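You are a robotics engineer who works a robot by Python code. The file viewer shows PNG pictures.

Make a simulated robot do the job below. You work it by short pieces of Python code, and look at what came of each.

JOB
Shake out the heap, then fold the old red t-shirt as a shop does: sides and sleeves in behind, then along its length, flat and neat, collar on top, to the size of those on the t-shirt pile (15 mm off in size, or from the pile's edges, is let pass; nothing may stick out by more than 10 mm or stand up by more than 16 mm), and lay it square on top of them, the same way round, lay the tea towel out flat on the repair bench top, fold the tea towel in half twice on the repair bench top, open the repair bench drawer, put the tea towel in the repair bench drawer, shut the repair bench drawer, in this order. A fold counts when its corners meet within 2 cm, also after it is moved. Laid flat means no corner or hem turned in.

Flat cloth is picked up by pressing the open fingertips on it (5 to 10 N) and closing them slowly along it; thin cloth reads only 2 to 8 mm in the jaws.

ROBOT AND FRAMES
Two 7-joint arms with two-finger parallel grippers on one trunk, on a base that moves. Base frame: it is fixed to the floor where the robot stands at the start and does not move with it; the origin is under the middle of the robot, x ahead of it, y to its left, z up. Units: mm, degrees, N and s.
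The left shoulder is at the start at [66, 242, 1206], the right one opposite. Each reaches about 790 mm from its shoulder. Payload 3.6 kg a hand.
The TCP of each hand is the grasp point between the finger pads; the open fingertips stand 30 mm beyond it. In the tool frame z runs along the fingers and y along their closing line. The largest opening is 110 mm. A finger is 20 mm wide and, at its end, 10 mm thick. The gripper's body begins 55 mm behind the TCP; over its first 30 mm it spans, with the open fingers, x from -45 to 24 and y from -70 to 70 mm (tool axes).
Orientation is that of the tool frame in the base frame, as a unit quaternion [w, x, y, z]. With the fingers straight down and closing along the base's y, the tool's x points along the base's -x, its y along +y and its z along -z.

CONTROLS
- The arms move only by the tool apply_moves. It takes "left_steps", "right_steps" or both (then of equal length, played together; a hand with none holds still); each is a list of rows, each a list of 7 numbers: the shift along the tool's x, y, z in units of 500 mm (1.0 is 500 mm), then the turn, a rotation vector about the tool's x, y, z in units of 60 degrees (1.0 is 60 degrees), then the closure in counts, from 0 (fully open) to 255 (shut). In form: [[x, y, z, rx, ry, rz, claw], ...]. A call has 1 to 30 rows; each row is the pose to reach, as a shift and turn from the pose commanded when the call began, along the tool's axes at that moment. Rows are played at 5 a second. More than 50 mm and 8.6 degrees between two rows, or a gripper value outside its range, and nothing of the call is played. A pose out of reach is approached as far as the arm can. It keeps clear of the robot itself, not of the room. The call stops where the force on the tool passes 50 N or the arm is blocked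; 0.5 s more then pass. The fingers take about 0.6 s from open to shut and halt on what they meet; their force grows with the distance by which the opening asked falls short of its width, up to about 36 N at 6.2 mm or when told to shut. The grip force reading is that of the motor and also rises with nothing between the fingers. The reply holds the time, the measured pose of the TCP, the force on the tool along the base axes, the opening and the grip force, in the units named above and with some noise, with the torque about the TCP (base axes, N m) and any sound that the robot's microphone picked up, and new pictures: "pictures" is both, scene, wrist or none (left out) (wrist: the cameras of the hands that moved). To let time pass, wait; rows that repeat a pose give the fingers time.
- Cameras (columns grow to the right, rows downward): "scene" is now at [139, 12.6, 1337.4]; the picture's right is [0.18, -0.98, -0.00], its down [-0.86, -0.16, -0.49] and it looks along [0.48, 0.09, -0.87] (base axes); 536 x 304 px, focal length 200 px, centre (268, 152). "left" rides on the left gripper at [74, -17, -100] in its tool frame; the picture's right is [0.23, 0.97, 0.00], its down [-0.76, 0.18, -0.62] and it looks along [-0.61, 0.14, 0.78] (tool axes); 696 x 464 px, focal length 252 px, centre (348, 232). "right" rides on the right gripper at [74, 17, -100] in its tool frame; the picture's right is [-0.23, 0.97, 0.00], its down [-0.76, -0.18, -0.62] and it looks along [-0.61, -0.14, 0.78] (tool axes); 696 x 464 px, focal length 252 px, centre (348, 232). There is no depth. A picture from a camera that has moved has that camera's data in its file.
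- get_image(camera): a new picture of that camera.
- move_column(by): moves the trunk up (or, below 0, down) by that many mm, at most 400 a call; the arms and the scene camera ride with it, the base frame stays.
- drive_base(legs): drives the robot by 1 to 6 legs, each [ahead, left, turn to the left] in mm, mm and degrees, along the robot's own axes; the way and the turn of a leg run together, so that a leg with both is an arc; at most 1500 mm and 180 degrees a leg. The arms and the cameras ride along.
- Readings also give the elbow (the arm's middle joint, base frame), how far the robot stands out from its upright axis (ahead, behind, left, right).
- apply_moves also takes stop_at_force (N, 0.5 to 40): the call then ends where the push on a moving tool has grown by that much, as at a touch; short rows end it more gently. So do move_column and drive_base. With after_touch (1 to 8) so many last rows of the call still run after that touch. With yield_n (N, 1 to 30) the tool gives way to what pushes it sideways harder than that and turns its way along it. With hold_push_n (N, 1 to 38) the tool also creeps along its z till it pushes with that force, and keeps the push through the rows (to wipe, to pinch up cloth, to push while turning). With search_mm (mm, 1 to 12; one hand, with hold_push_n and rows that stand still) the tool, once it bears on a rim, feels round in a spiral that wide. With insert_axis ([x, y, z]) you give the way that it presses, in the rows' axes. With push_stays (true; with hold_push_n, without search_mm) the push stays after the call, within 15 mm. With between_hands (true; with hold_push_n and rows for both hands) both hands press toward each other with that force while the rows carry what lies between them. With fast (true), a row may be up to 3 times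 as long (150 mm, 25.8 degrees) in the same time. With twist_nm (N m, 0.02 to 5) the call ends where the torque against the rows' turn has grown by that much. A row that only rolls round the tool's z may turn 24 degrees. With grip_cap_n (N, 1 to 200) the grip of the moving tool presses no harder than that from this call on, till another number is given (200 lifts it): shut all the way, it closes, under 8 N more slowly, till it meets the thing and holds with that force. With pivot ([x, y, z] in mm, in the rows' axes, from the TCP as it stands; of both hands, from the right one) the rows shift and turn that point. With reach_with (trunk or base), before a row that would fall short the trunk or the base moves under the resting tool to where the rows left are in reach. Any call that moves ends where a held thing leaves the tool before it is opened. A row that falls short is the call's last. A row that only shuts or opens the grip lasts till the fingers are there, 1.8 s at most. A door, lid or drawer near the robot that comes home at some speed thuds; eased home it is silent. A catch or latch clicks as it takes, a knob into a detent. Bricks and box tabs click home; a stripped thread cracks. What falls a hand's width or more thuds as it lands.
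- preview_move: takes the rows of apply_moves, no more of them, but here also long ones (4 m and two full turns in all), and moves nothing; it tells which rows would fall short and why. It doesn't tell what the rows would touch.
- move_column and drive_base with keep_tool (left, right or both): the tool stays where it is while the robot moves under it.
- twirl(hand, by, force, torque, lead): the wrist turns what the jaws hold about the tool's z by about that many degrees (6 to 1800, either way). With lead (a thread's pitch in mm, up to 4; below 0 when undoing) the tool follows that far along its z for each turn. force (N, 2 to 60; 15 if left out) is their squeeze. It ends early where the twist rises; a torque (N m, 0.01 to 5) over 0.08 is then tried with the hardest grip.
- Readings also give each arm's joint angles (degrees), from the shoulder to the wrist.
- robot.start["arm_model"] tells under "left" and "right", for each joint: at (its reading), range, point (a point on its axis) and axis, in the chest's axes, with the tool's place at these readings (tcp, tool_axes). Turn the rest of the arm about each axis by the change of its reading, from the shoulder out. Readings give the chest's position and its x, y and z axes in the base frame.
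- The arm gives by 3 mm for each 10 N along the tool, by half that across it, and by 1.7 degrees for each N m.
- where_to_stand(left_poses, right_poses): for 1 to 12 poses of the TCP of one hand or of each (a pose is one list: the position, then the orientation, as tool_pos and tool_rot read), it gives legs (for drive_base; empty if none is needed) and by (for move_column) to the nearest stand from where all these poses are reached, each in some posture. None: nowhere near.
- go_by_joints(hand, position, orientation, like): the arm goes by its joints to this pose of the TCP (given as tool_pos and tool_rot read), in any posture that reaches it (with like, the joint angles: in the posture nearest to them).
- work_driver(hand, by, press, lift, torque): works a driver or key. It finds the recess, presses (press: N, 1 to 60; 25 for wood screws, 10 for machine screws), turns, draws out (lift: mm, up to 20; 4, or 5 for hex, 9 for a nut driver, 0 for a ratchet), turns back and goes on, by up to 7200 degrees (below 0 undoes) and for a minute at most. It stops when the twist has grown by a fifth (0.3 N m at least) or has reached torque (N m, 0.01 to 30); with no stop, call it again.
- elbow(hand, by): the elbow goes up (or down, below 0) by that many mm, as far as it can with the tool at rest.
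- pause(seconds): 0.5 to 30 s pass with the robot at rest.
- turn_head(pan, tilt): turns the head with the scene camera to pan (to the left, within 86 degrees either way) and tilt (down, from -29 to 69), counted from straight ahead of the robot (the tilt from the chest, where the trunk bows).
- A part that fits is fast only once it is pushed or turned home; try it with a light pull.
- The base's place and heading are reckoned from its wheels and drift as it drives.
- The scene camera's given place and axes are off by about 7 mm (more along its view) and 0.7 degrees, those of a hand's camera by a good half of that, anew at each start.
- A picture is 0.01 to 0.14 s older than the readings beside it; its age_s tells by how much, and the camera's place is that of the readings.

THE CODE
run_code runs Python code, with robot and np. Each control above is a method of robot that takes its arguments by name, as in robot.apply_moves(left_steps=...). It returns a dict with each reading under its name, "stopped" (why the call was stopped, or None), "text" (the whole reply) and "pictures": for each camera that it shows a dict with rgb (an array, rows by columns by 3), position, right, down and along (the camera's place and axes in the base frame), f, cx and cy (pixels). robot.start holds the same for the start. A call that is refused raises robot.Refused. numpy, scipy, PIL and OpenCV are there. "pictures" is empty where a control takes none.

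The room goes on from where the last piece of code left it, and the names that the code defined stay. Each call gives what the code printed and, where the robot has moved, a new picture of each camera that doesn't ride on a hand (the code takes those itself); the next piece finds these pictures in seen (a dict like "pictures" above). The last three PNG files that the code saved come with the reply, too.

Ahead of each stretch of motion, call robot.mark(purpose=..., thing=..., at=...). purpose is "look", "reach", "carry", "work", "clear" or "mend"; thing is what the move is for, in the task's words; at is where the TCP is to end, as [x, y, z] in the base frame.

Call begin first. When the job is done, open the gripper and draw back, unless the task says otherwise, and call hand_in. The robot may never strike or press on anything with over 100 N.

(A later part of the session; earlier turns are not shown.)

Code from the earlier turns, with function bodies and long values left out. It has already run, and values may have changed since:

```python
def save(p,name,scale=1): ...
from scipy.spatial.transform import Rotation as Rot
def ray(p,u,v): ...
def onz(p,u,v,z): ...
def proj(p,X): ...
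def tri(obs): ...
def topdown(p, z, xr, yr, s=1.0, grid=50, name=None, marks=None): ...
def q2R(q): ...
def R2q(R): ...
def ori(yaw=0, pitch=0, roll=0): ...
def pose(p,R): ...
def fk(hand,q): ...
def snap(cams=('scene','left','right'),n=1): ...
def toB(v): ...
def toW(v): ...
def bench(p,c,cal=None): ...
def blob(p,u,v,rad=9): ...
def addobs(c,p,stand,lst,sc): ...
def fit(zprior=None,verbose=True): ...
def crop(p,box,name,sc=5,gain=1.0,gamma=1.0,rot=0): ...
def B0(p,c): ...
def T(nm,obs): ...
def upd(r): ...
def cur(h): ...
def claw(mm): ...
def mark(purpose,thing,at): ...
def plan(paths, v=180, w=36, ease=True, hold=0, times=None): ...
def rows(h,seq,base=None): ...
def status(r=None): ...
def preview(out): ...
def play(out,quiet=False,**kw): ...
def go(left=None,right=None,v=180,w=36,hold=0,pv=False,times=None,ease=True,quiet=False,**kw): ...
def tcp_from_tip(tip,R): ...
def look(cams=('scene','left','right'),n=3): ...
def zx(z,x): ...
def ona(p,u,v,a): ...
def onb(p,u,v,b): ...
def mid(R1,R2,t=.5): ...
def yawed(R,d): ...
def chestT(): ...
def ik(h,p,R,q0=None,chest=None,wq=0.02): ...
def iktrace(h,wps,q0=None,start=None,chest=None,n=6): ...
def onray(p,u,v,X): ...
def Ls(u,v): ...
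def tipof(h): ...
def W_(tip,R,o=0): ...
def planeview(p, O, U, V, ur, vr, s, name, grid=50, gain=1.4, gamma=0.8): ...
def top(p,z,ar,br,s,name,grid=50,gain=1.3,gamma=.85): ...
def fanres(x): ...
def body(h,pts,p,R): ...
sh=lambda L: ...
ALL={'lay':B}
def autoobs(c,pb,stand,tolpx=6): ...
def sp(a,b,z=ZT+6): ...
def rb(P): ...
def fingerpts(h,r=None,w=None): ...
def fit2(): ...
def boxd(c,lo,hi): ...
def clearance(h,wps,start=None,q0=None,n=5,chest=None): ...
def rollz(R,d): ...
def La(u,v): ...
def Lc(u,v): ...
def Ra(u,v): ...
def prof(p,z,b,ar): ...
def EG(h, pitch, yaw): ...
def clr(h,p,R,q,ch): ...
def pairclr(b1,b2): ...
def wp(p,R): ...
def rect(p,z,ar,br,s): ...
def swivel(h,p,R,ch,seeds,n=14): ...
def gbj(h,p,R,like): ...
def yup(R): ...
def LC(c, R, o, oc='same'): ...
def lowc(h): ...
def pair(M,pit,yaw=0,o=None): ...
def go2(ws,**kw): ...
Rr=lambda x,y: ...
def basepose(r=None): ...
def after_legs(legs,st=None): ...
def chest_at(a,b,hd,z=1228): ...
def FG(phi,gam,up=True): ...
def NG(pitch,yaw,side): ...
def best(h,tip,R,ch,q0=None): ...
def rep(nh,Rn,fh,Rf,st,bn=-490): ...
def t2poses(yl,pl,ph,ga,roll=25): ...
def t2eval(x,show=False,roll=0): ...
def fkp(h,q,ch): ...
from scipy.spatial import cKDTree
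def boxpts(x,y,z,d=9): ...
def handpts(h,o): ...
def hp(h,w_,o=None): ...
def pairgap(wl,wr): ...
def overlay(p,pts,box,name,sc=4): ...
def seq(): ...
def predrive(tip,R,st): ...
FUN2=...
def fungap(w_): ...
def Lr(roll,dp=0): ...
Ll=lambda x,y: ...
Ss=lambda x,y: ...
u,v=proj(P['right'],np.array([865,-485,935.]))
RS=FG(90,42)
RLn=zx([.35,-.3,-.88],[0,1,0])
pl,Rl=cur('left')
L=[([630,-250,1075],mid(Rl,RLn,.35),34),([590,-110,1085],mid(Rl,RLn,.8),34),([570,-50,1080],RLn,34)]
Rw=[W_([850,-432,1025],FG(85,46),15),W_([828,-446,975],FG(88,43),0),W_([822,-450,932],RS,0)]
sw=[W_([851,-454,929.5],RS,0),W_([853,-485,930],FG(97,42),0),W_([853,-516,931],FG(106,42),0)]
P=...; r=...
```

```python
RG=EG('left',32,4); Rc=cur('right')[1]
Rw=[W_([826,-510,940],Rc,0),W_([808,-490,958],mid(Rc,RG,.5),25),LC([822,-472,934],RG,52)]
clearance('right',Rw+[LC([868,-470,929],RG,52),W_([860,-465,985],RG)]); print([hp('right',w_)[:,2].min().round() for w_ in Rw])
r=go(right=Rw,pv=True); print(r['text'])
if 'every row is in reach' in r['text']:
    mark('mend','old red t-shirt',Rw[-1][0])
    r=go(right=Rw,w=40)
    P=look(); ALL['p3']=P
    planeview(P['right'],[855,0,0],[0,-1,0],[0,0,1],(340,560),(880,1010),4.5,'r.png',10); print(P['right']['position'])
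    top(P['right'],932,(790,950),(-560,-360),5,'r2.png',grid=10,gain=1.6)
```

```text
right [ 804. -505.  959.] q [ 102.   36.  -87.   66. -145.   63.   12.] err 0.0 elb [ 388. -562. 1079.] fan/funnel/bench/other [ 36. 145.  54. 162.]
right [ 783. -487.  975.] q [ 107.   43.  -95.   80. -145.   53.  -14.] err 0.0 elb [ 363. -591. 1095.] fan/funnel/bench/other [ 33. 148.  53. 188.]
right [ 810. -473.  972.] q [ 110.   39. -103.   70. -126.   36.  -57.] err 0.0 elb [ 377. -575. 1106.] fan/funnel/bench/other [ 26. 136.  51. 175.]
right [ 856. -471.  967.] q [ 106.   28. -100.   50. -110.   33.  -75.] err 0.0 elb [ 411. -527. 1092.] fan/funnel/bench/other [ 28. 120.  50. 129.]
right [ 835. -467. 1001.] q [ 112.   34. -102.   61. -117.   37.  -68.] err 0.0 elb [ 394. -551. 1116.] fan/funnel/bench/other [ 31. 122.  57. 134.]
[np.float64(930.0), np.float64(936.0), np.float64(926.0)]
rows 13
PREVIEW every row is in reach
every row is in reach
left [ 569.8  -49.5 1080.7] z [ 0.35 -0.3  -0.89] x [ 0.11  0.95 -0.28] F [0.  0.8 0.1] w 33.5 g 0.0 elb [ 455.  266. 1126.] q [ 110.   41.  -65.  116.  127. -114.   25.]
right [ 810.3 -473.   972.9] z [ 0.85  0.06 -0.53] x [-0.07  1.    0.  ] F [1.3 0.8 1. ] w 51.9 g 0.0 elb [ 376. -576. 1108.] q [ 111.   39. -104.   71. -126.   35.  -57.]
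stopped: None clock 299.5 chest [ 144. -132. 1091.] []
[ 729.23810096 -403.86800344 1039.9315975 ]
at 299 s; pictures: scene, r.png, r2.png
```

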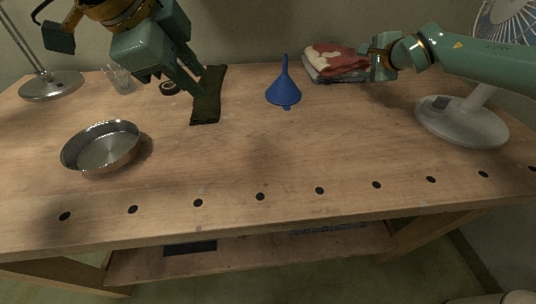

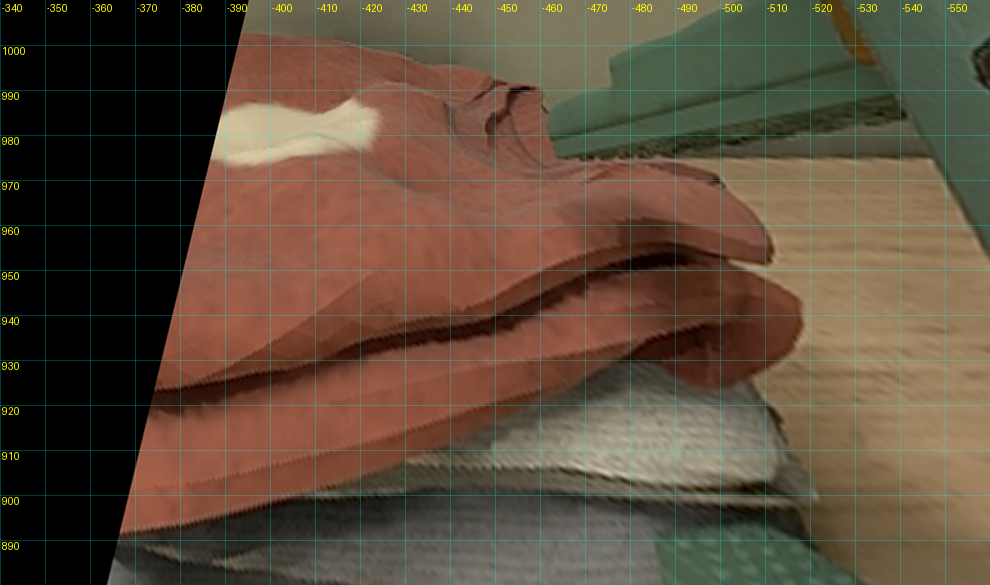

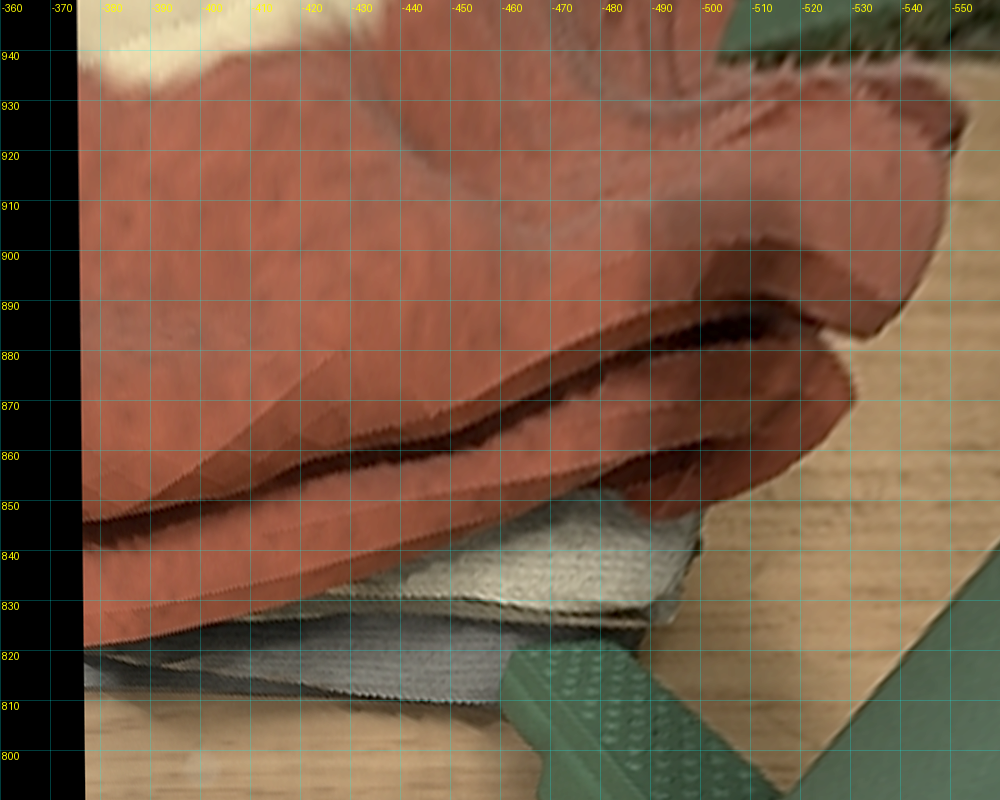

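```python
RG=EG('left',28,4)
Rw=[LC([842,-472,929.5],RG,52),LC([856,-471,929.5],RG,52),LC([867,-470,932],RG,52)]
r=go(right=Rw,pv=True); print(r['text'])
if 'every row is in reach' in r['text']:
    mark('mend','old red t-shirt',Rw[-1][0])
    r=go(right=Rw,times=[.4,.4,.4],quiet=True); print(toB(r['right_force']).round(1),lowc('right').round(1))
    P=look(('right',)); planeview(P['right'],[855,0,0],[0,-1,0],[0,0,1],(340,560),(880,1010),4.5,'r.png',10)
    p_,R_=cur('right')
    r=play({'right':[(p_,R_,255)]*2}); print(tipof('right').round(1))
    P=look(); ALL['p4']=P
    planeview(P['right'],[855,0,0],[0,-1,0],[0,0,1],(340,560),(880,1010),4.5,'r2.png',10)
    planeview(P['scene'],[845,0,0],[0,-1,0],[0,0,1],(300,560),(870,1020),4,'s.png',20)
```

```text
rows 3
PREVIEW every row is in reach
every row is in reach
[1.  1.2 1. ] [ 866.9 -469.4  932.1]
left [ 569.7  -49.6 1080.6] z [ 0.35 -0.3  -0.89] x [ 0.11  0.95 -0.28] F [0.  0.8 0.1] w 33.5 g 0.1 elb [ 455.  266. 1126.] q [ 110.   41.  -65.  116.  127. -114.   25.]
right [ 853.1 -470.3  968.7] z [ 0.88  0.06 -0.47] x [-0.07  1.    0.  ] F [1.6 1.2 0.8] w 6.9 g 35.6 elb [ 403. -539. 1092.] q [ 107.   31. -102.   55. -118.   28.  -64.]
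stopped: None clock 302.0 chest [ 144. -132. 1091.] []
[ 879.5 -468.3  954.6]
at 304 s; pictures: scene, r.png, r2.png, s.png
```

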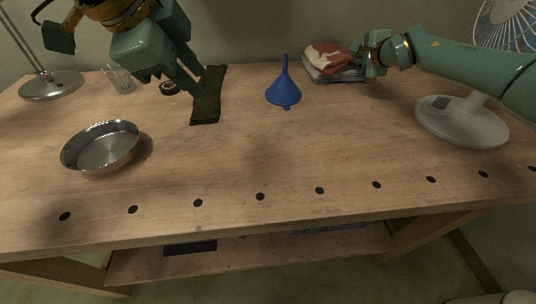

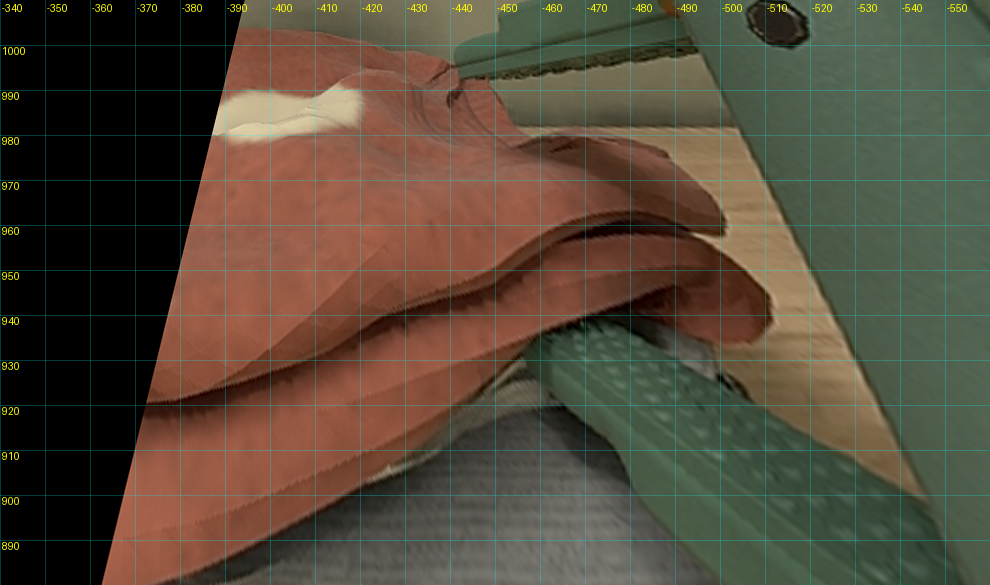

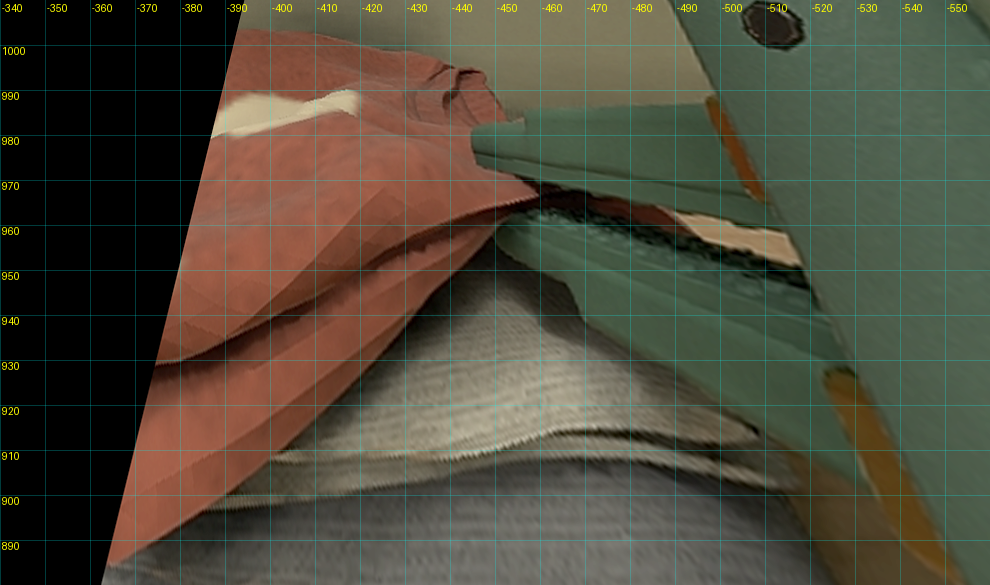

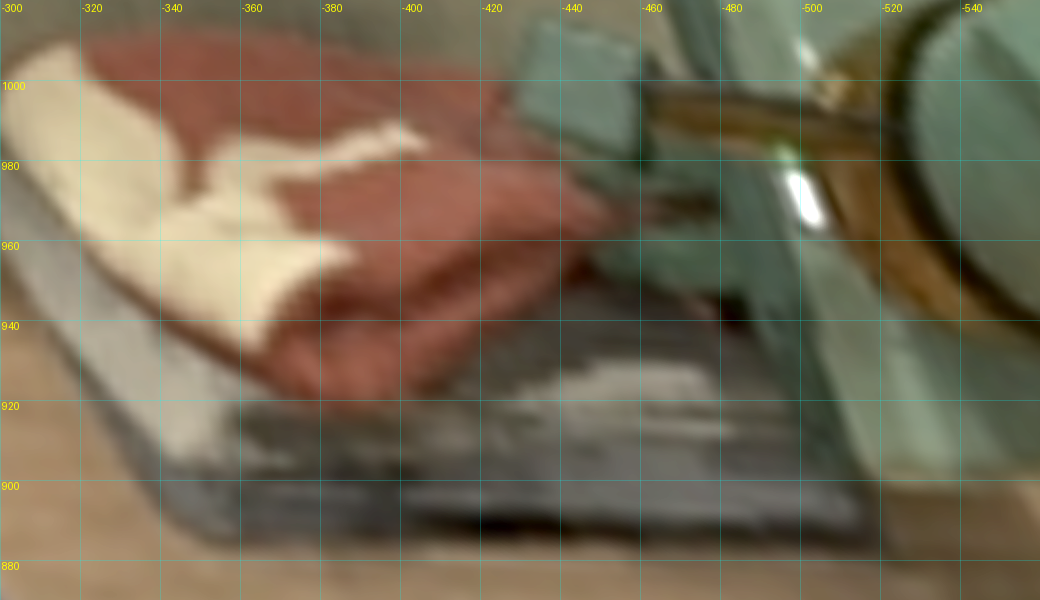

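```python
Rw=[W_([881,-464,975],EG('left',28,0),None),W_([883,-455,992],EG('left',28,-6),None)]
clearance('right',Rw)
r=go(right=Rw,pv=True); print(r['text'])
if 'every row is in reach' in r['text']:
    mark('mend','old red t-shirt',Rw[-1][0])
    r=go(right=Rw,v=60)
    P=look(); ALL['p5']=P
    planeview(P['scene'],[845,0,0],[0,-1,0],[0,0,1],(280,560),(870,1040),3.6,'s.png',20)
    crop(P['right'],(150,0,600,330),'r.png',2.2,1.6,.85,rot=90)
    u,v=proj(P['left'],np.array([900,-430,945.])); print(u,v); crop(P['left'],(int(u-70),int(v-70),int(u+70),int(v+70)),'l.png',7,1.6,.85,rot=90)
```

```text
right [ 855. -464.  989.] q [ 109.   30. -103.   56. -127.   33.  -55.] err 0.0 elb [ 407. -533. 1105.] fan/funnel/bench/other [ 39. 112.  50. 131.]
right [ 857. -452. 1006.] q [ 112.   27. -104.   57. -136.   41.  -45.] err 0.0 elb [ 414. -518. 1117.] fan/funnel/bench/other [ 49.  99.  70. 129.]
rows 2
PREVIEW every row is in reach
every row is in reach
left [ 569.8  -49.6 1080.6] z [ 0.35 -0.3  -0.89] x [ 0.11  0.95 -0.28] F [0.  0.9 0.2] w 33.5 g 0.0 elb [ 455.  266. 1126.] q [ 110.   41.  -65.  116.  127. -114.   25.]
right [ 856.7 -452.6 1006.5] z [ 0.87 -0.1  -0.47] x [ 0.11  0.99 -0.01] F [1.3 0.7 0.7] w 6.9 g 35.6 elb [ 413. -518. 1117.] q [ 112.   27. -104.   57. -136.   42.  -46.]
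stopped: None clock 307.7 chest [ 144. -132. 1091.] []
424.00783601286275 249.0690149474058
at 309 s; pictures: scene, s.png, r.png, l.png
```

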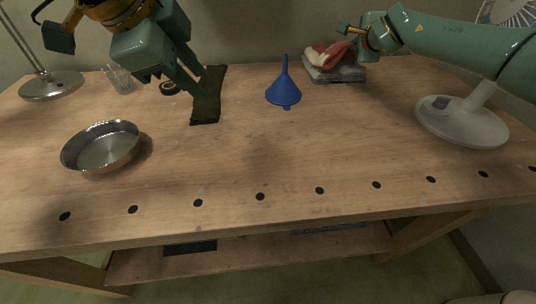

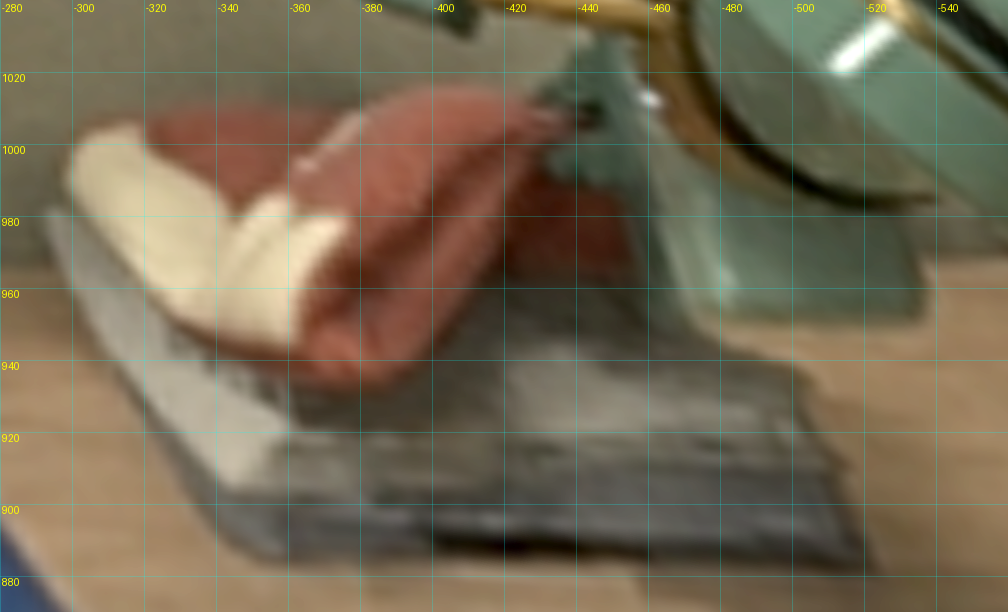

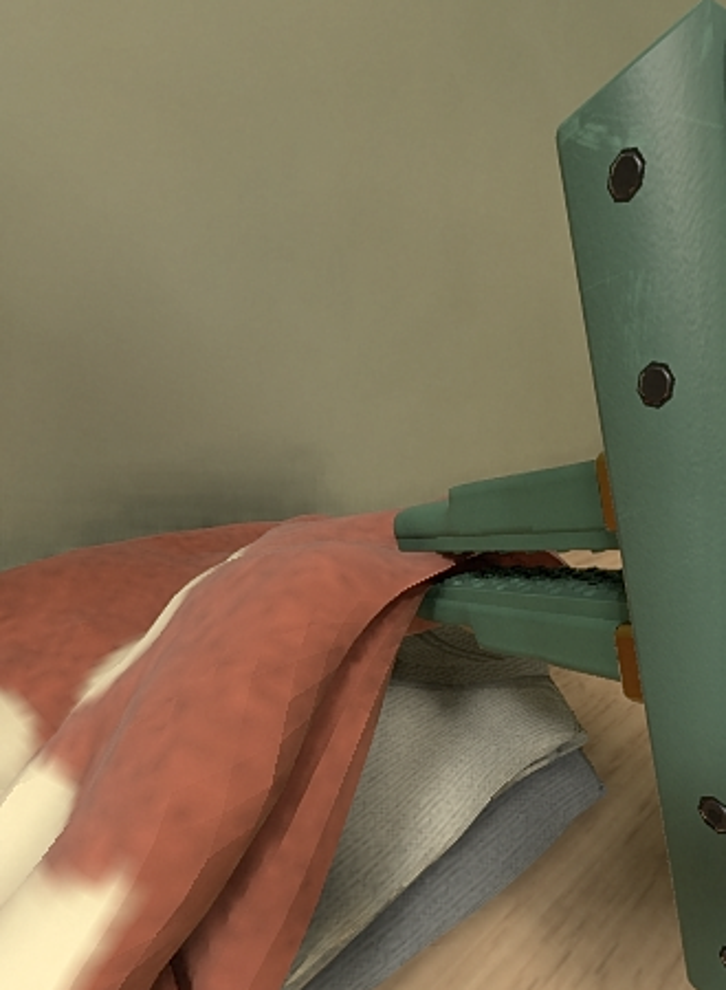

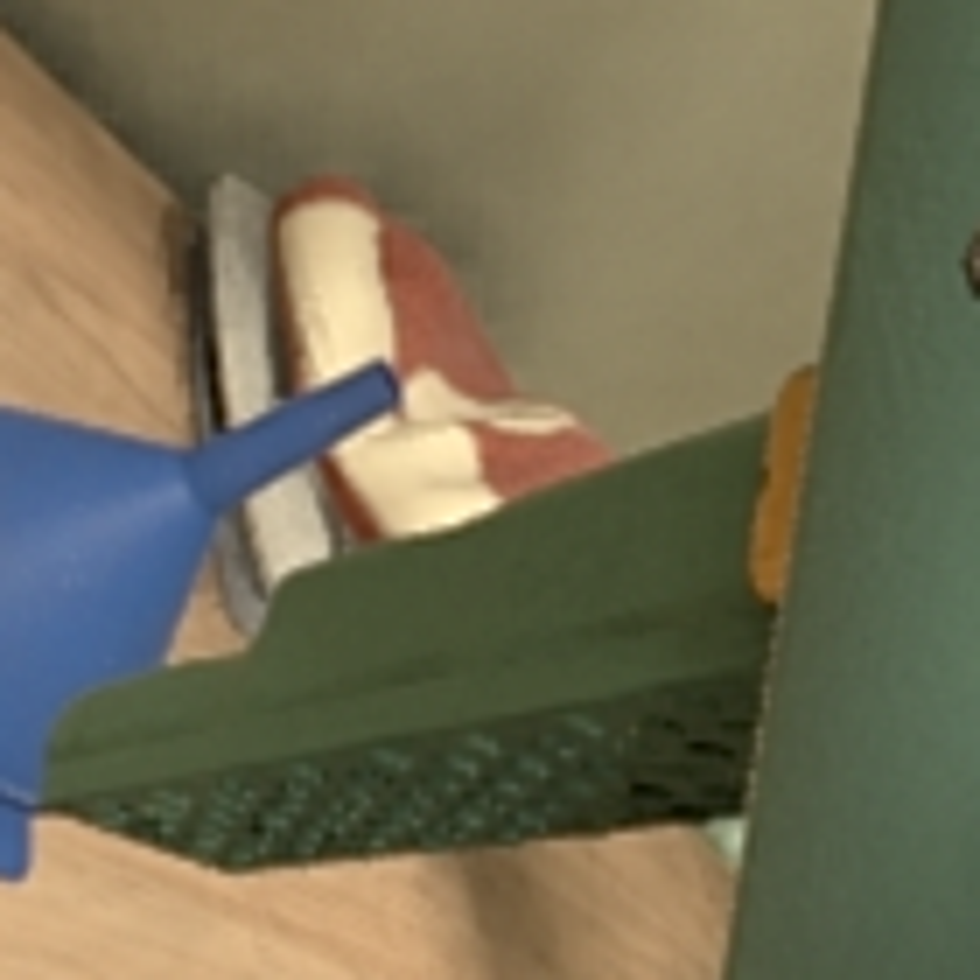

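```python
Rr=lambda x,y:(P['right'],(990-y)/2.2+150,x/2.2)
for nm,(x,y) in[('lower edge',(287,988)),('notch',(178,965)),('print corner',(130,885))]:
    print(nm)
    for a_ in(820,830,840,850,860):
        X=ona(*Rr(x,y),a_); Y=ona(P['scene'],*proj(P['scene'],X),845); print('  ',X.round(),'scene plane',Y[1:].round())
crop(P['right'],(0,0,400,330),'r.png',2.4,1.6,.85,rot=90)
```

```text
lower edge
   [ 820. -382.  982.] scene plane [-393.  971.]
   [ 830. -386.  958.] scene plane [-392.  950.]
   [ 840. -389.  933.] scene plane [-392.  930.]
   [ 850. -393.  909.] scene plane [-391.  912.]
   [ 860. -396.  884.] scene plane [-390.  893.]
notch
   [ 820. -373. 1003.] scene plane [-383.  993.]
   [ 830. -373.  985.] scene plane [-380.  978.]
   [ 840. -374.  966.] scene plane [-376.  964.]
   [ 850. -375.  948.] scene plane [-373.  950.]
   [ 860. -376.  929.] scene plane [-370.  937.]
print corner
   [ 820. -371. 1019.] scene plane [-382. 1009.]
   [ 830. -372. 1004.] scene plane [-378.  998.]
   [ 840. -372.  990.] scene plane [-374.  988.]
   [ 850. -372.  976.] scene plane [-370.  978.]
   [ 860. -373.  962.] scene plane [-367.  969.]
at 309 s; pictures: r.png
```

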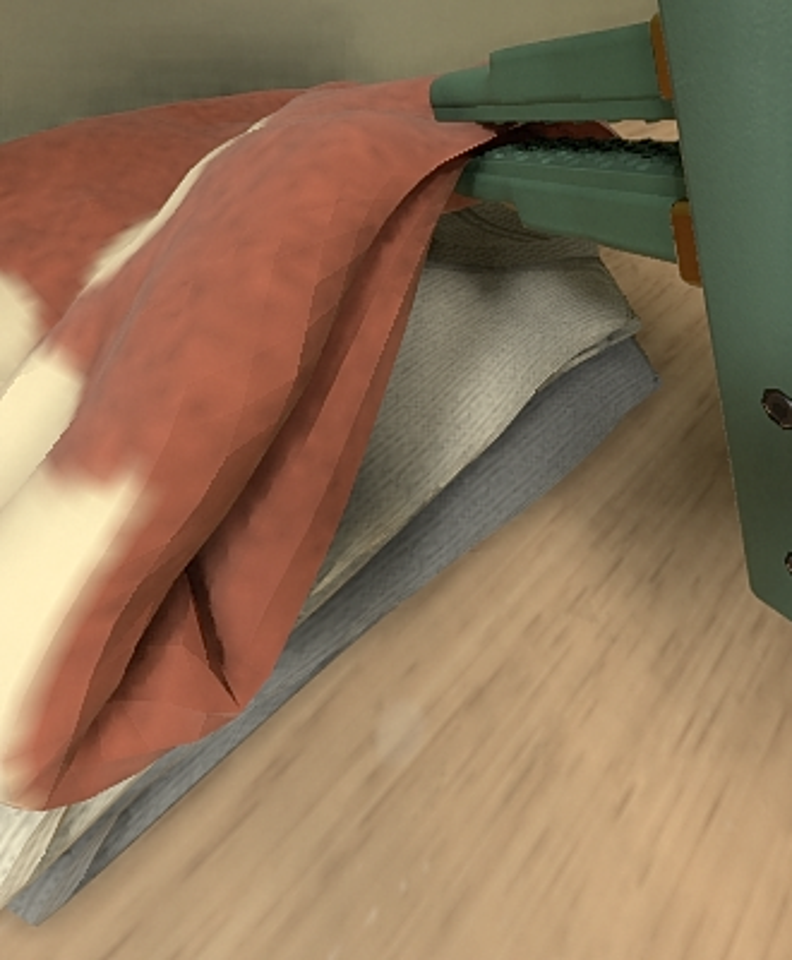

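```python
def RGx(yaw,roll,pit=28): return Rot.from_euler('x',roll,degrees=True)*EG('left',pit,yaw)
Rw=[W_([885,-434,993],RGx(-8,-4),None),W_([882,-434,980],RGx(-9,-12),None),W_([873,-449,963],RGx(-9,-20),None),W_([869,-454,950],RGx(-7,-14),None),W_([868,-453,941],RGx(-4,-2),None)]
clearance('right',Rw)
r=go(right=Rw,pv=True); print(r['text'])
if 'every row is in reach' in r['text']:
    mark('mend','old red t-shirt',Rw[-1][0])
    r=go(right=Rw,times=[.5,.4,.5,.4,.5])
    P=look(); ALL['p6']=P
    planeview(P['scene'],[845,0,0],[0,-1,0],[0,0,1],(280,560),(870,1040),3.6,'s.png',20)
    crop(P['right'],(0,0,450,330),'r.png',2.4,1.6,.85,rot=90)
    u,v=proj(P['left'],np.array([900,-430,945.])); crop(P['left'],(int(u-70),int(v-70),int(u+70),int(v+70)),'l.png',7,1.6,.85,rot=90)
```

```text
right [ 859. -429. 1007.] q [ 113.   23. -106.   57. -143.   46.  -41.] err 0.0 elb [ 422. -499. 1121.] fan/funnel/bench/other [ 66.  70.  82. 123.]
right [ 856. -427.  993.] q [ 113.   21. -111.   58. -151.   50.  -39.] err 0.0 elb [ 426. -491. 1120.] fan/funnel/bench/other [ 83.  47.  64. 126.]
right [ 847. -440.  975.] q [ 113.   22. -115.   62. -159.   53.  -37.] err 0.0 elb [ 423. -498. 1117.] fan/funnel/bench/other [ 88.  47.  42. 131.]
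right [ 843. -447.  963.] q [ 111.   26. -112.   63. -156.   48.  -35.] err 0.0 elb [ 416. -515. 1109.] fan/funnel/bench/other [ 75.  55.  34. 139.]
right [ 842. -451.  955.] q [ 108.   30. -107.   63. -146.   38.  -35.] err 0.0 elb [ 407. -533. 1097.] fan/funnel/bench/other [ 60.  70.  31. 143.]
rows 7
PREVIEW every row is in reach
every row is in reach
left [ 569.7  -49.7 1080.6] z [ 0.35 -0.3  -0.89] x [ 0.11  0.95 -0.28] F [-0.   0.5  0.2] w 33.5 g 0.0 elb [ 455.  266. 1126.] q [ 110.   41.  -65.  116.  127. -114.   25.]
right [ 841.8 -450.9  954.9] z [ 0.88 -0.08 -0.46] x [ 0.07  1.   -0.04] F [1.7 0.8 1.3] w 6.9 g 36.1 elb [ 406. -534. 1099.] q [ 109.   30. -108.   63. -147.   38.  -33.]
stopped: None clock 314.9 chest [ 144. -132. 1091.] []
at 315 s; pictures: scene, s.png, r.png, l.png
```

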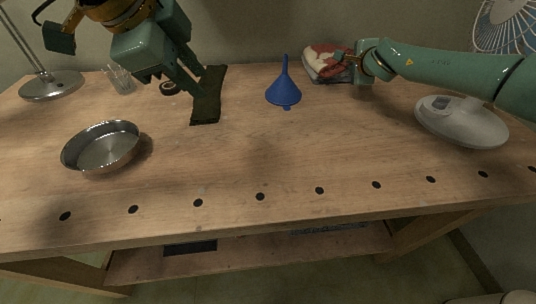

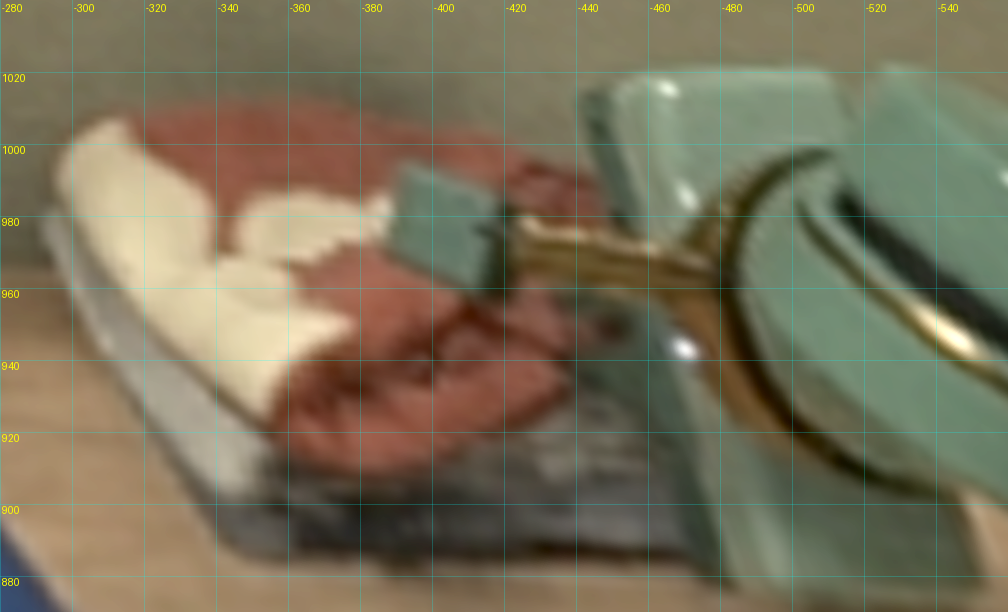

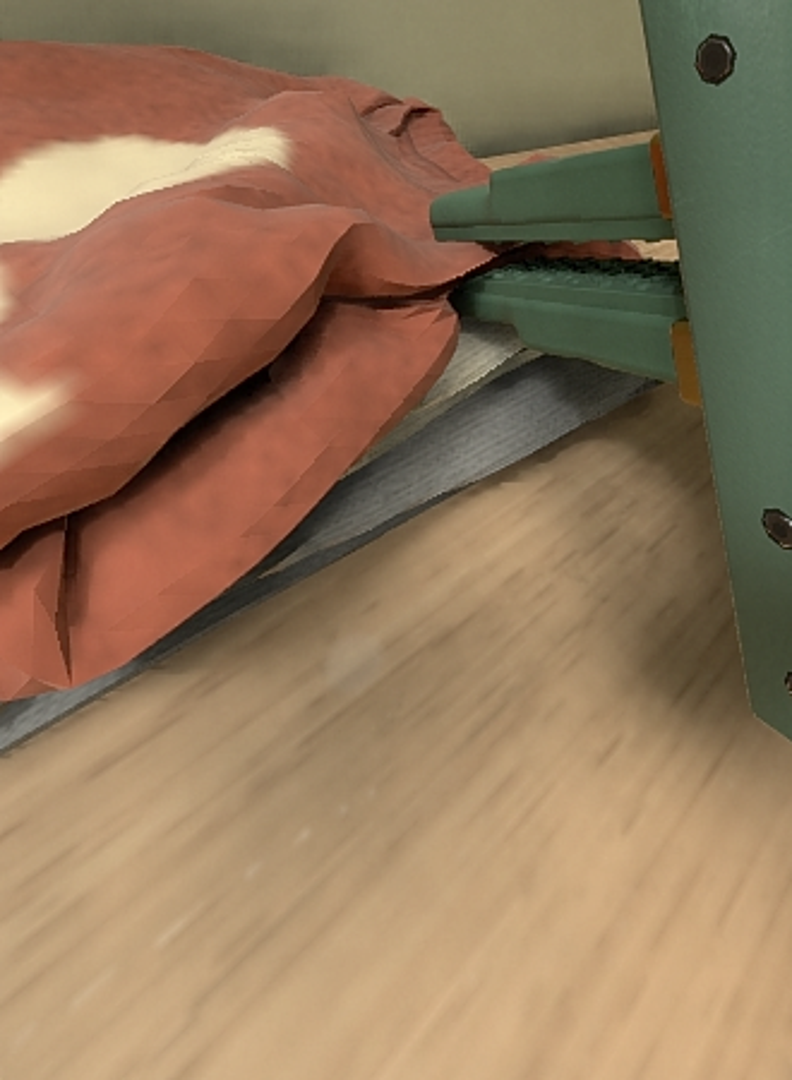

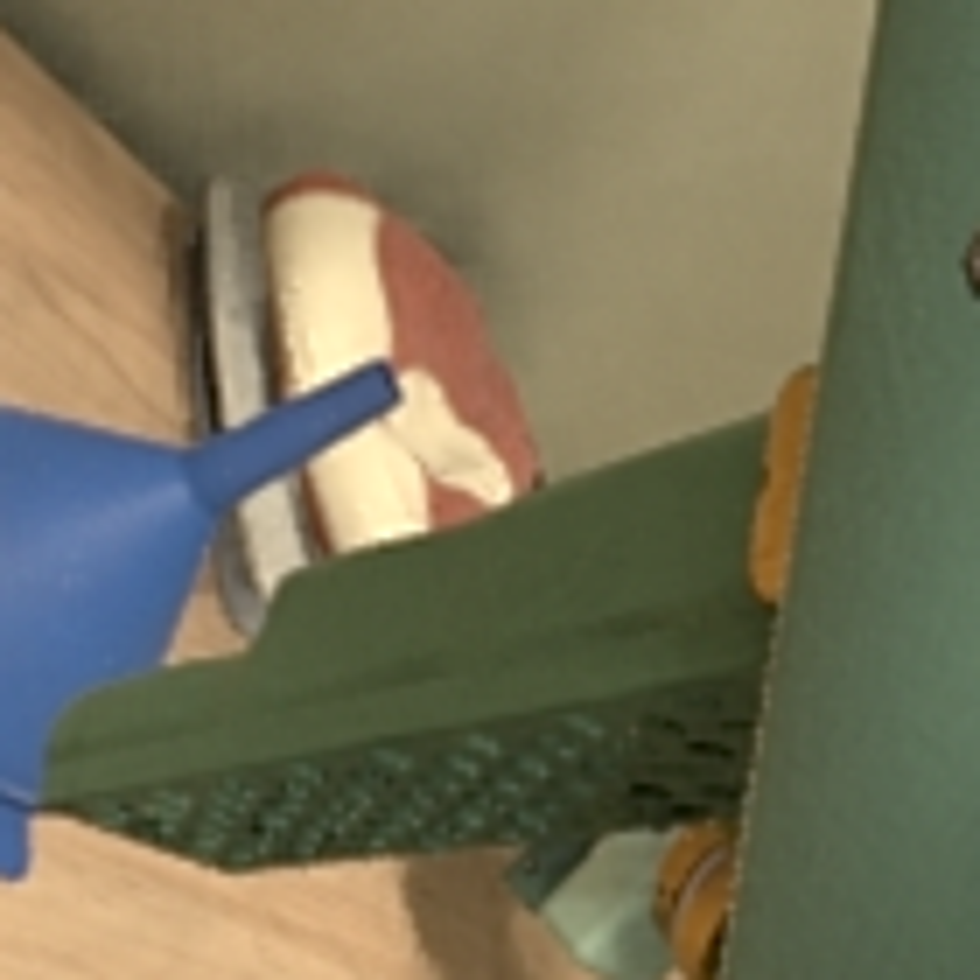

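```python
mark('mend','old red t-shirt',[790,-385,950])
r=go(right=[W_([868,-459,940],RGx(-2,0),None)],times=[.4],quiet=True)
R_=cur('right')[1]; c0=lowc('right')
r=go(right=[LC(c0,R_,32)],times=[.4],quiet=True)
RP=EG('left',24,12)
Rw=[LC(c0+[-22,0,-2],R_,32),LC(c0+[-50,4,0],R_,32),W_([800,-420,945],mid(R_,RP,.6),10),W_([800,-368,934],RP,0)]
clearance('right',Rw+[W_([842,-355,934],RP,0)]); print([round(float(cKDTree(FUN2).query(hp('right',w_))[0].min())) for w_ in Rw+[W_([842,-355,934],RP,0)]])
r=go(right=Rw,pv=True); print(r['text'])
if 'every row is in reach' in r['text']:
    r=go(right=Rw,times=[.45,.4,.5,.5])
    P=look(); ALL['p7']=P
    planeview(P['scene'],[845,0,0],[0,-1,0],[0,0,1],(280,560),(870,1040),3.6,'s.png',20)
    crop(P['right'],(230,0,520,260),'r.png',3.6,1.6,.85,rot=90); print(P['right']['position'])
```

```text
right [ 825. -458.  963.] q [ 110.   34. -107.   69. -144.   37.  -35.] err 0.0 elb [ 392. -555. 1105.] fan/funnel/bench/other [ 46. 100.  40. 143.]
right [ 797. -454.  965.] q [ 111.   39. -107.   79. -151.   42.  -30.] err 0.0 elb [ 376. -576. 1109.] fan/funnel/bench/other [ 45. 106.  40. 166.]
right [ 773. -423.  958.] q [ 109.   43. -106.   88. -157.   37.  -28.] err 0.0 elb [ 362. -592. 1099.] fan/funnel/bench/other [ 47. 115.  32. 193.]
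right [ 773. -374.  946.] q [ 106.   40. -103.   88. -162.   36.  -25.] err 0.0 elb [ 376. -577. 1086.] fan/funnel/bench/other [ 57.  72.  18. 202.]
right [ 815. -361.  946.] q [ 106.   31. -105.   75. -154.   30.  -28.] err 0.0 elb [ 402. -541. 1087.] fan/funnel/bench/other [ 71.  65.  18. 170.]
[106, 112, 119, 74, 61]
rows 5
PREVIEW every row is in reach
every row is in reach
left [ 569.7  -49.7 1080.3] z [ 0.35 -0.3  -0.89] x [ 0.11  0.95 -0.28] F [-0.1  0.8  0. ] w 33.5 g 0.0 elb [ 455.  266. 1125.] q [ 110.   41.  -65.  116.  127. -114.   25.]
right [ 773.4 -373.5  945.7] z [ 0.89  0.19 -0.41] x [-0.21  0.98 -0.  ] F [1.2 1.4 0.9] w 0.0 g 27.5 elb [ 376. -577. 1087.] q [ 106.   39. -104.   88. -162.   36.  -25.]
stopped: None clock 319.1 chest [ 144. -132. 1091.] []
[ 675.31076748 -317.80776721 1001.98800615]
at 319 s; pictures: scene, s.png, r.png
```

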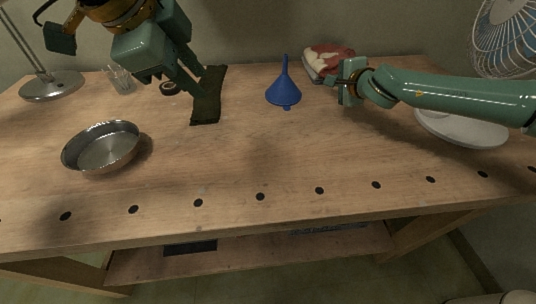

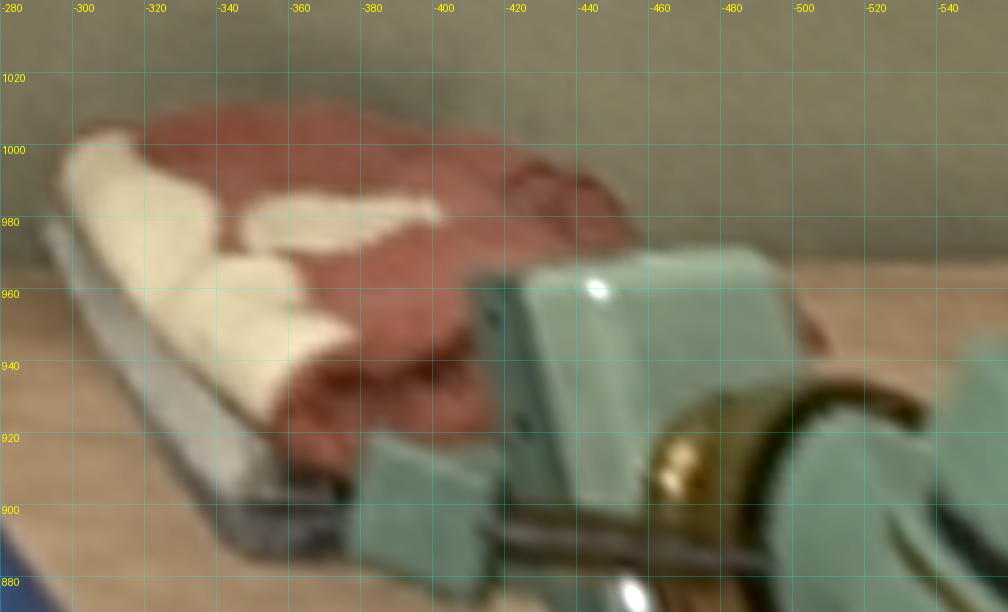

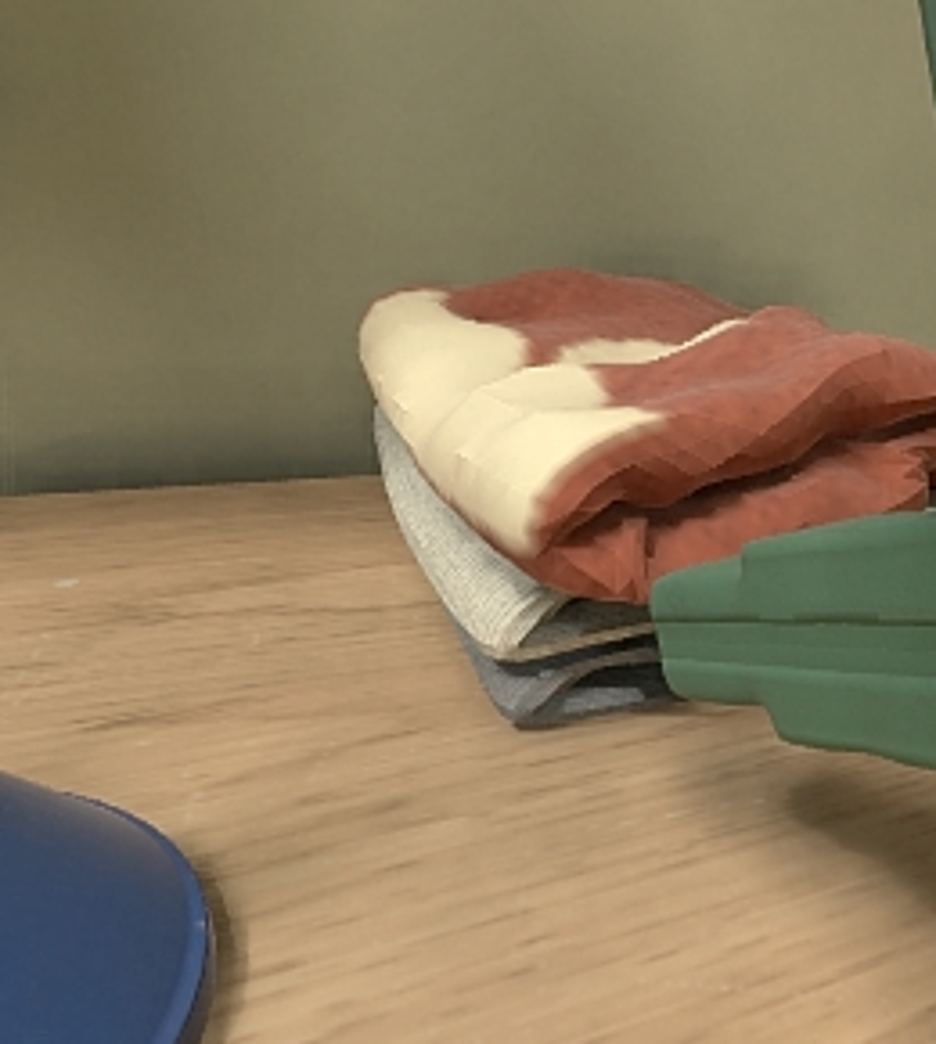

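```python
A=lambda x,y:(ALL['p6']['right'],(1080-y)/2.4,x/2.4)
B=lambda x,y:(ALL['p7']['right'],(1044-y)/3.6+230,x/3.6)
T('notch top',[A(67,520),B(642,518)]); T('notch bottom',[A(70,682),B(645,600)]); T('print corner',[A(70,392),B(668,416)])
S=lambda b_,z_:(P['scene'],*proj(P['scene'],np.array([845,b_,z_])))
T('nose',[B(530,553),S(-355,922)]); T('pile top corner',[B(497,658),S(-343,903)]); T('pile bottom corner',[B(520,727),S(-352,885)]); T('far fold top',[B(420,290),S(-310,1003)]); T('far side top',[B(565,268),S(-360,1011)]);T('near hump',[B(785,307),S(-410,985)])
```

```text
notch top [ 838.6 -367.9  936.8] [0.8, 0.8]
notch bottom [ 824.5 -364.   926. ] [0.9, 0.9]
print corner [ 836.4 -372.   957.7] [1.3, 1.3]
nose [ 806.  -340.8  944.5] [1.1, 1.1]
pile top corner [ 834.2 -339.   910.9] [1.4, 1.4]
pile bottom corner [ 815.2 -340.   906. ] [2.4, 2.4]
far fold top [ 950.5 -342.4  960.9] [1.3, 1.3]
far side top [ 926.8 -383.8  975.3] [8.4, 8.4]
near hump [ 884.1 -423.7  968.9] [4.3, 4.3]
at 319 s; pictures: none, as the robot has not moved
```

```python
mark('mend','old red t-shirt',W_([841,-353,934],RP)[0])
r=go(right=[W_([819,-362,933],RP,0),W_([841,-353,935],RP,0)],times=[.4,.8],quiet=True); print(toB(r['right_force']).round(1))
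P=look(('right',)); crop(P['right'],(200,0,520,260),'r0.png',3.2,1.6,.85,rot=90)
RO=FG(90,50); R_=cur('right')[1]
Rw=[W_([822,-358,938],RP,0),W_([815,-375,985],mid(R_,RO,.3),10),W_([845,-410,1030],mid(R_,RO,.75),40),W_([862,-425,1040],RO,60)]
clearance('right',Rw)
r=go(right=Rw,pv=True); print(r['text'])
if 'every row is in reach' in r['text']:
    r=go(right=Rw,w=40)
    P=look(); ALL['p8']=P
    top(P['right'],940,(790,1050),(-580,-280),3.5,'r.png',grid=20,gain=1.6); print(P['right']['position'])
    planeview(P['scene'],[845,0,0],[0,-1,0],[0,0,1],(280,560),(870,1040),3.6,'s.png',20)
```

```text
[0.9 1.1 0.7]
right [ 795. -364.  950.] q [ 106.   35. -104.   82. -158.   33.  -27.] err 0.0 elb [ 391. -558. 1089.] fan/funnel/bench/other [ 71.  66.  19. 174.]
right [ 789. -377. 1000.] q [ 110.   35.  -98.   83. -149.   51.  -16.] err 0.0 elb [ 390. -557. 1111.] fan/funnel/bench/other [ 68.  77.  30. 147.]
right [ 823. -409. 1050.] q [ 113.   25.  -89.   58. -130.   68.   -9.] err 0.0 elb [ 416. -508. 1134.] fan/funnel/bench/other [ 67.  89.  85. 103.]
right [ 843. -425. 1063.] q [ 115.   11.  -83.   25. -120.   75.  -12.] err 0.0 elb [ 438. -436. 1146.] fan/funnel/bench/other [ 80. 113. 161. 106.]
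rows 15
PREVIEW every row is in reach
every row is in reach
left [ 569.5  -49.9 1080.8] z [ 0.35 -0.3  -0.89] x [ 0.11  0.95 -0.28] F [-0.1  0.5  0.2] w 33.5 g 0.0 elb [ 456.  266. 1126.] q [ 111.   41.  -65.  116.  127. -114.   25.]
right [ 843.4 -425.7 1062.3] z [ 0.64  0.01 -0.77] x [0.77 0.   0.64] F [1.2 0.6 0.6] w 59.6 g 0.0 elb [ 438. -437. 1146.] q [ 115.   11.  -84.   25. -119.   74.  -12.]
stopped: None clock 324.1 chest [ 144. -132. 1090.] []
[ 835.77315065 -445.13612464 1185.74373592]
at 324 s; pictures: scene, r0.png, r.png, s.png
```

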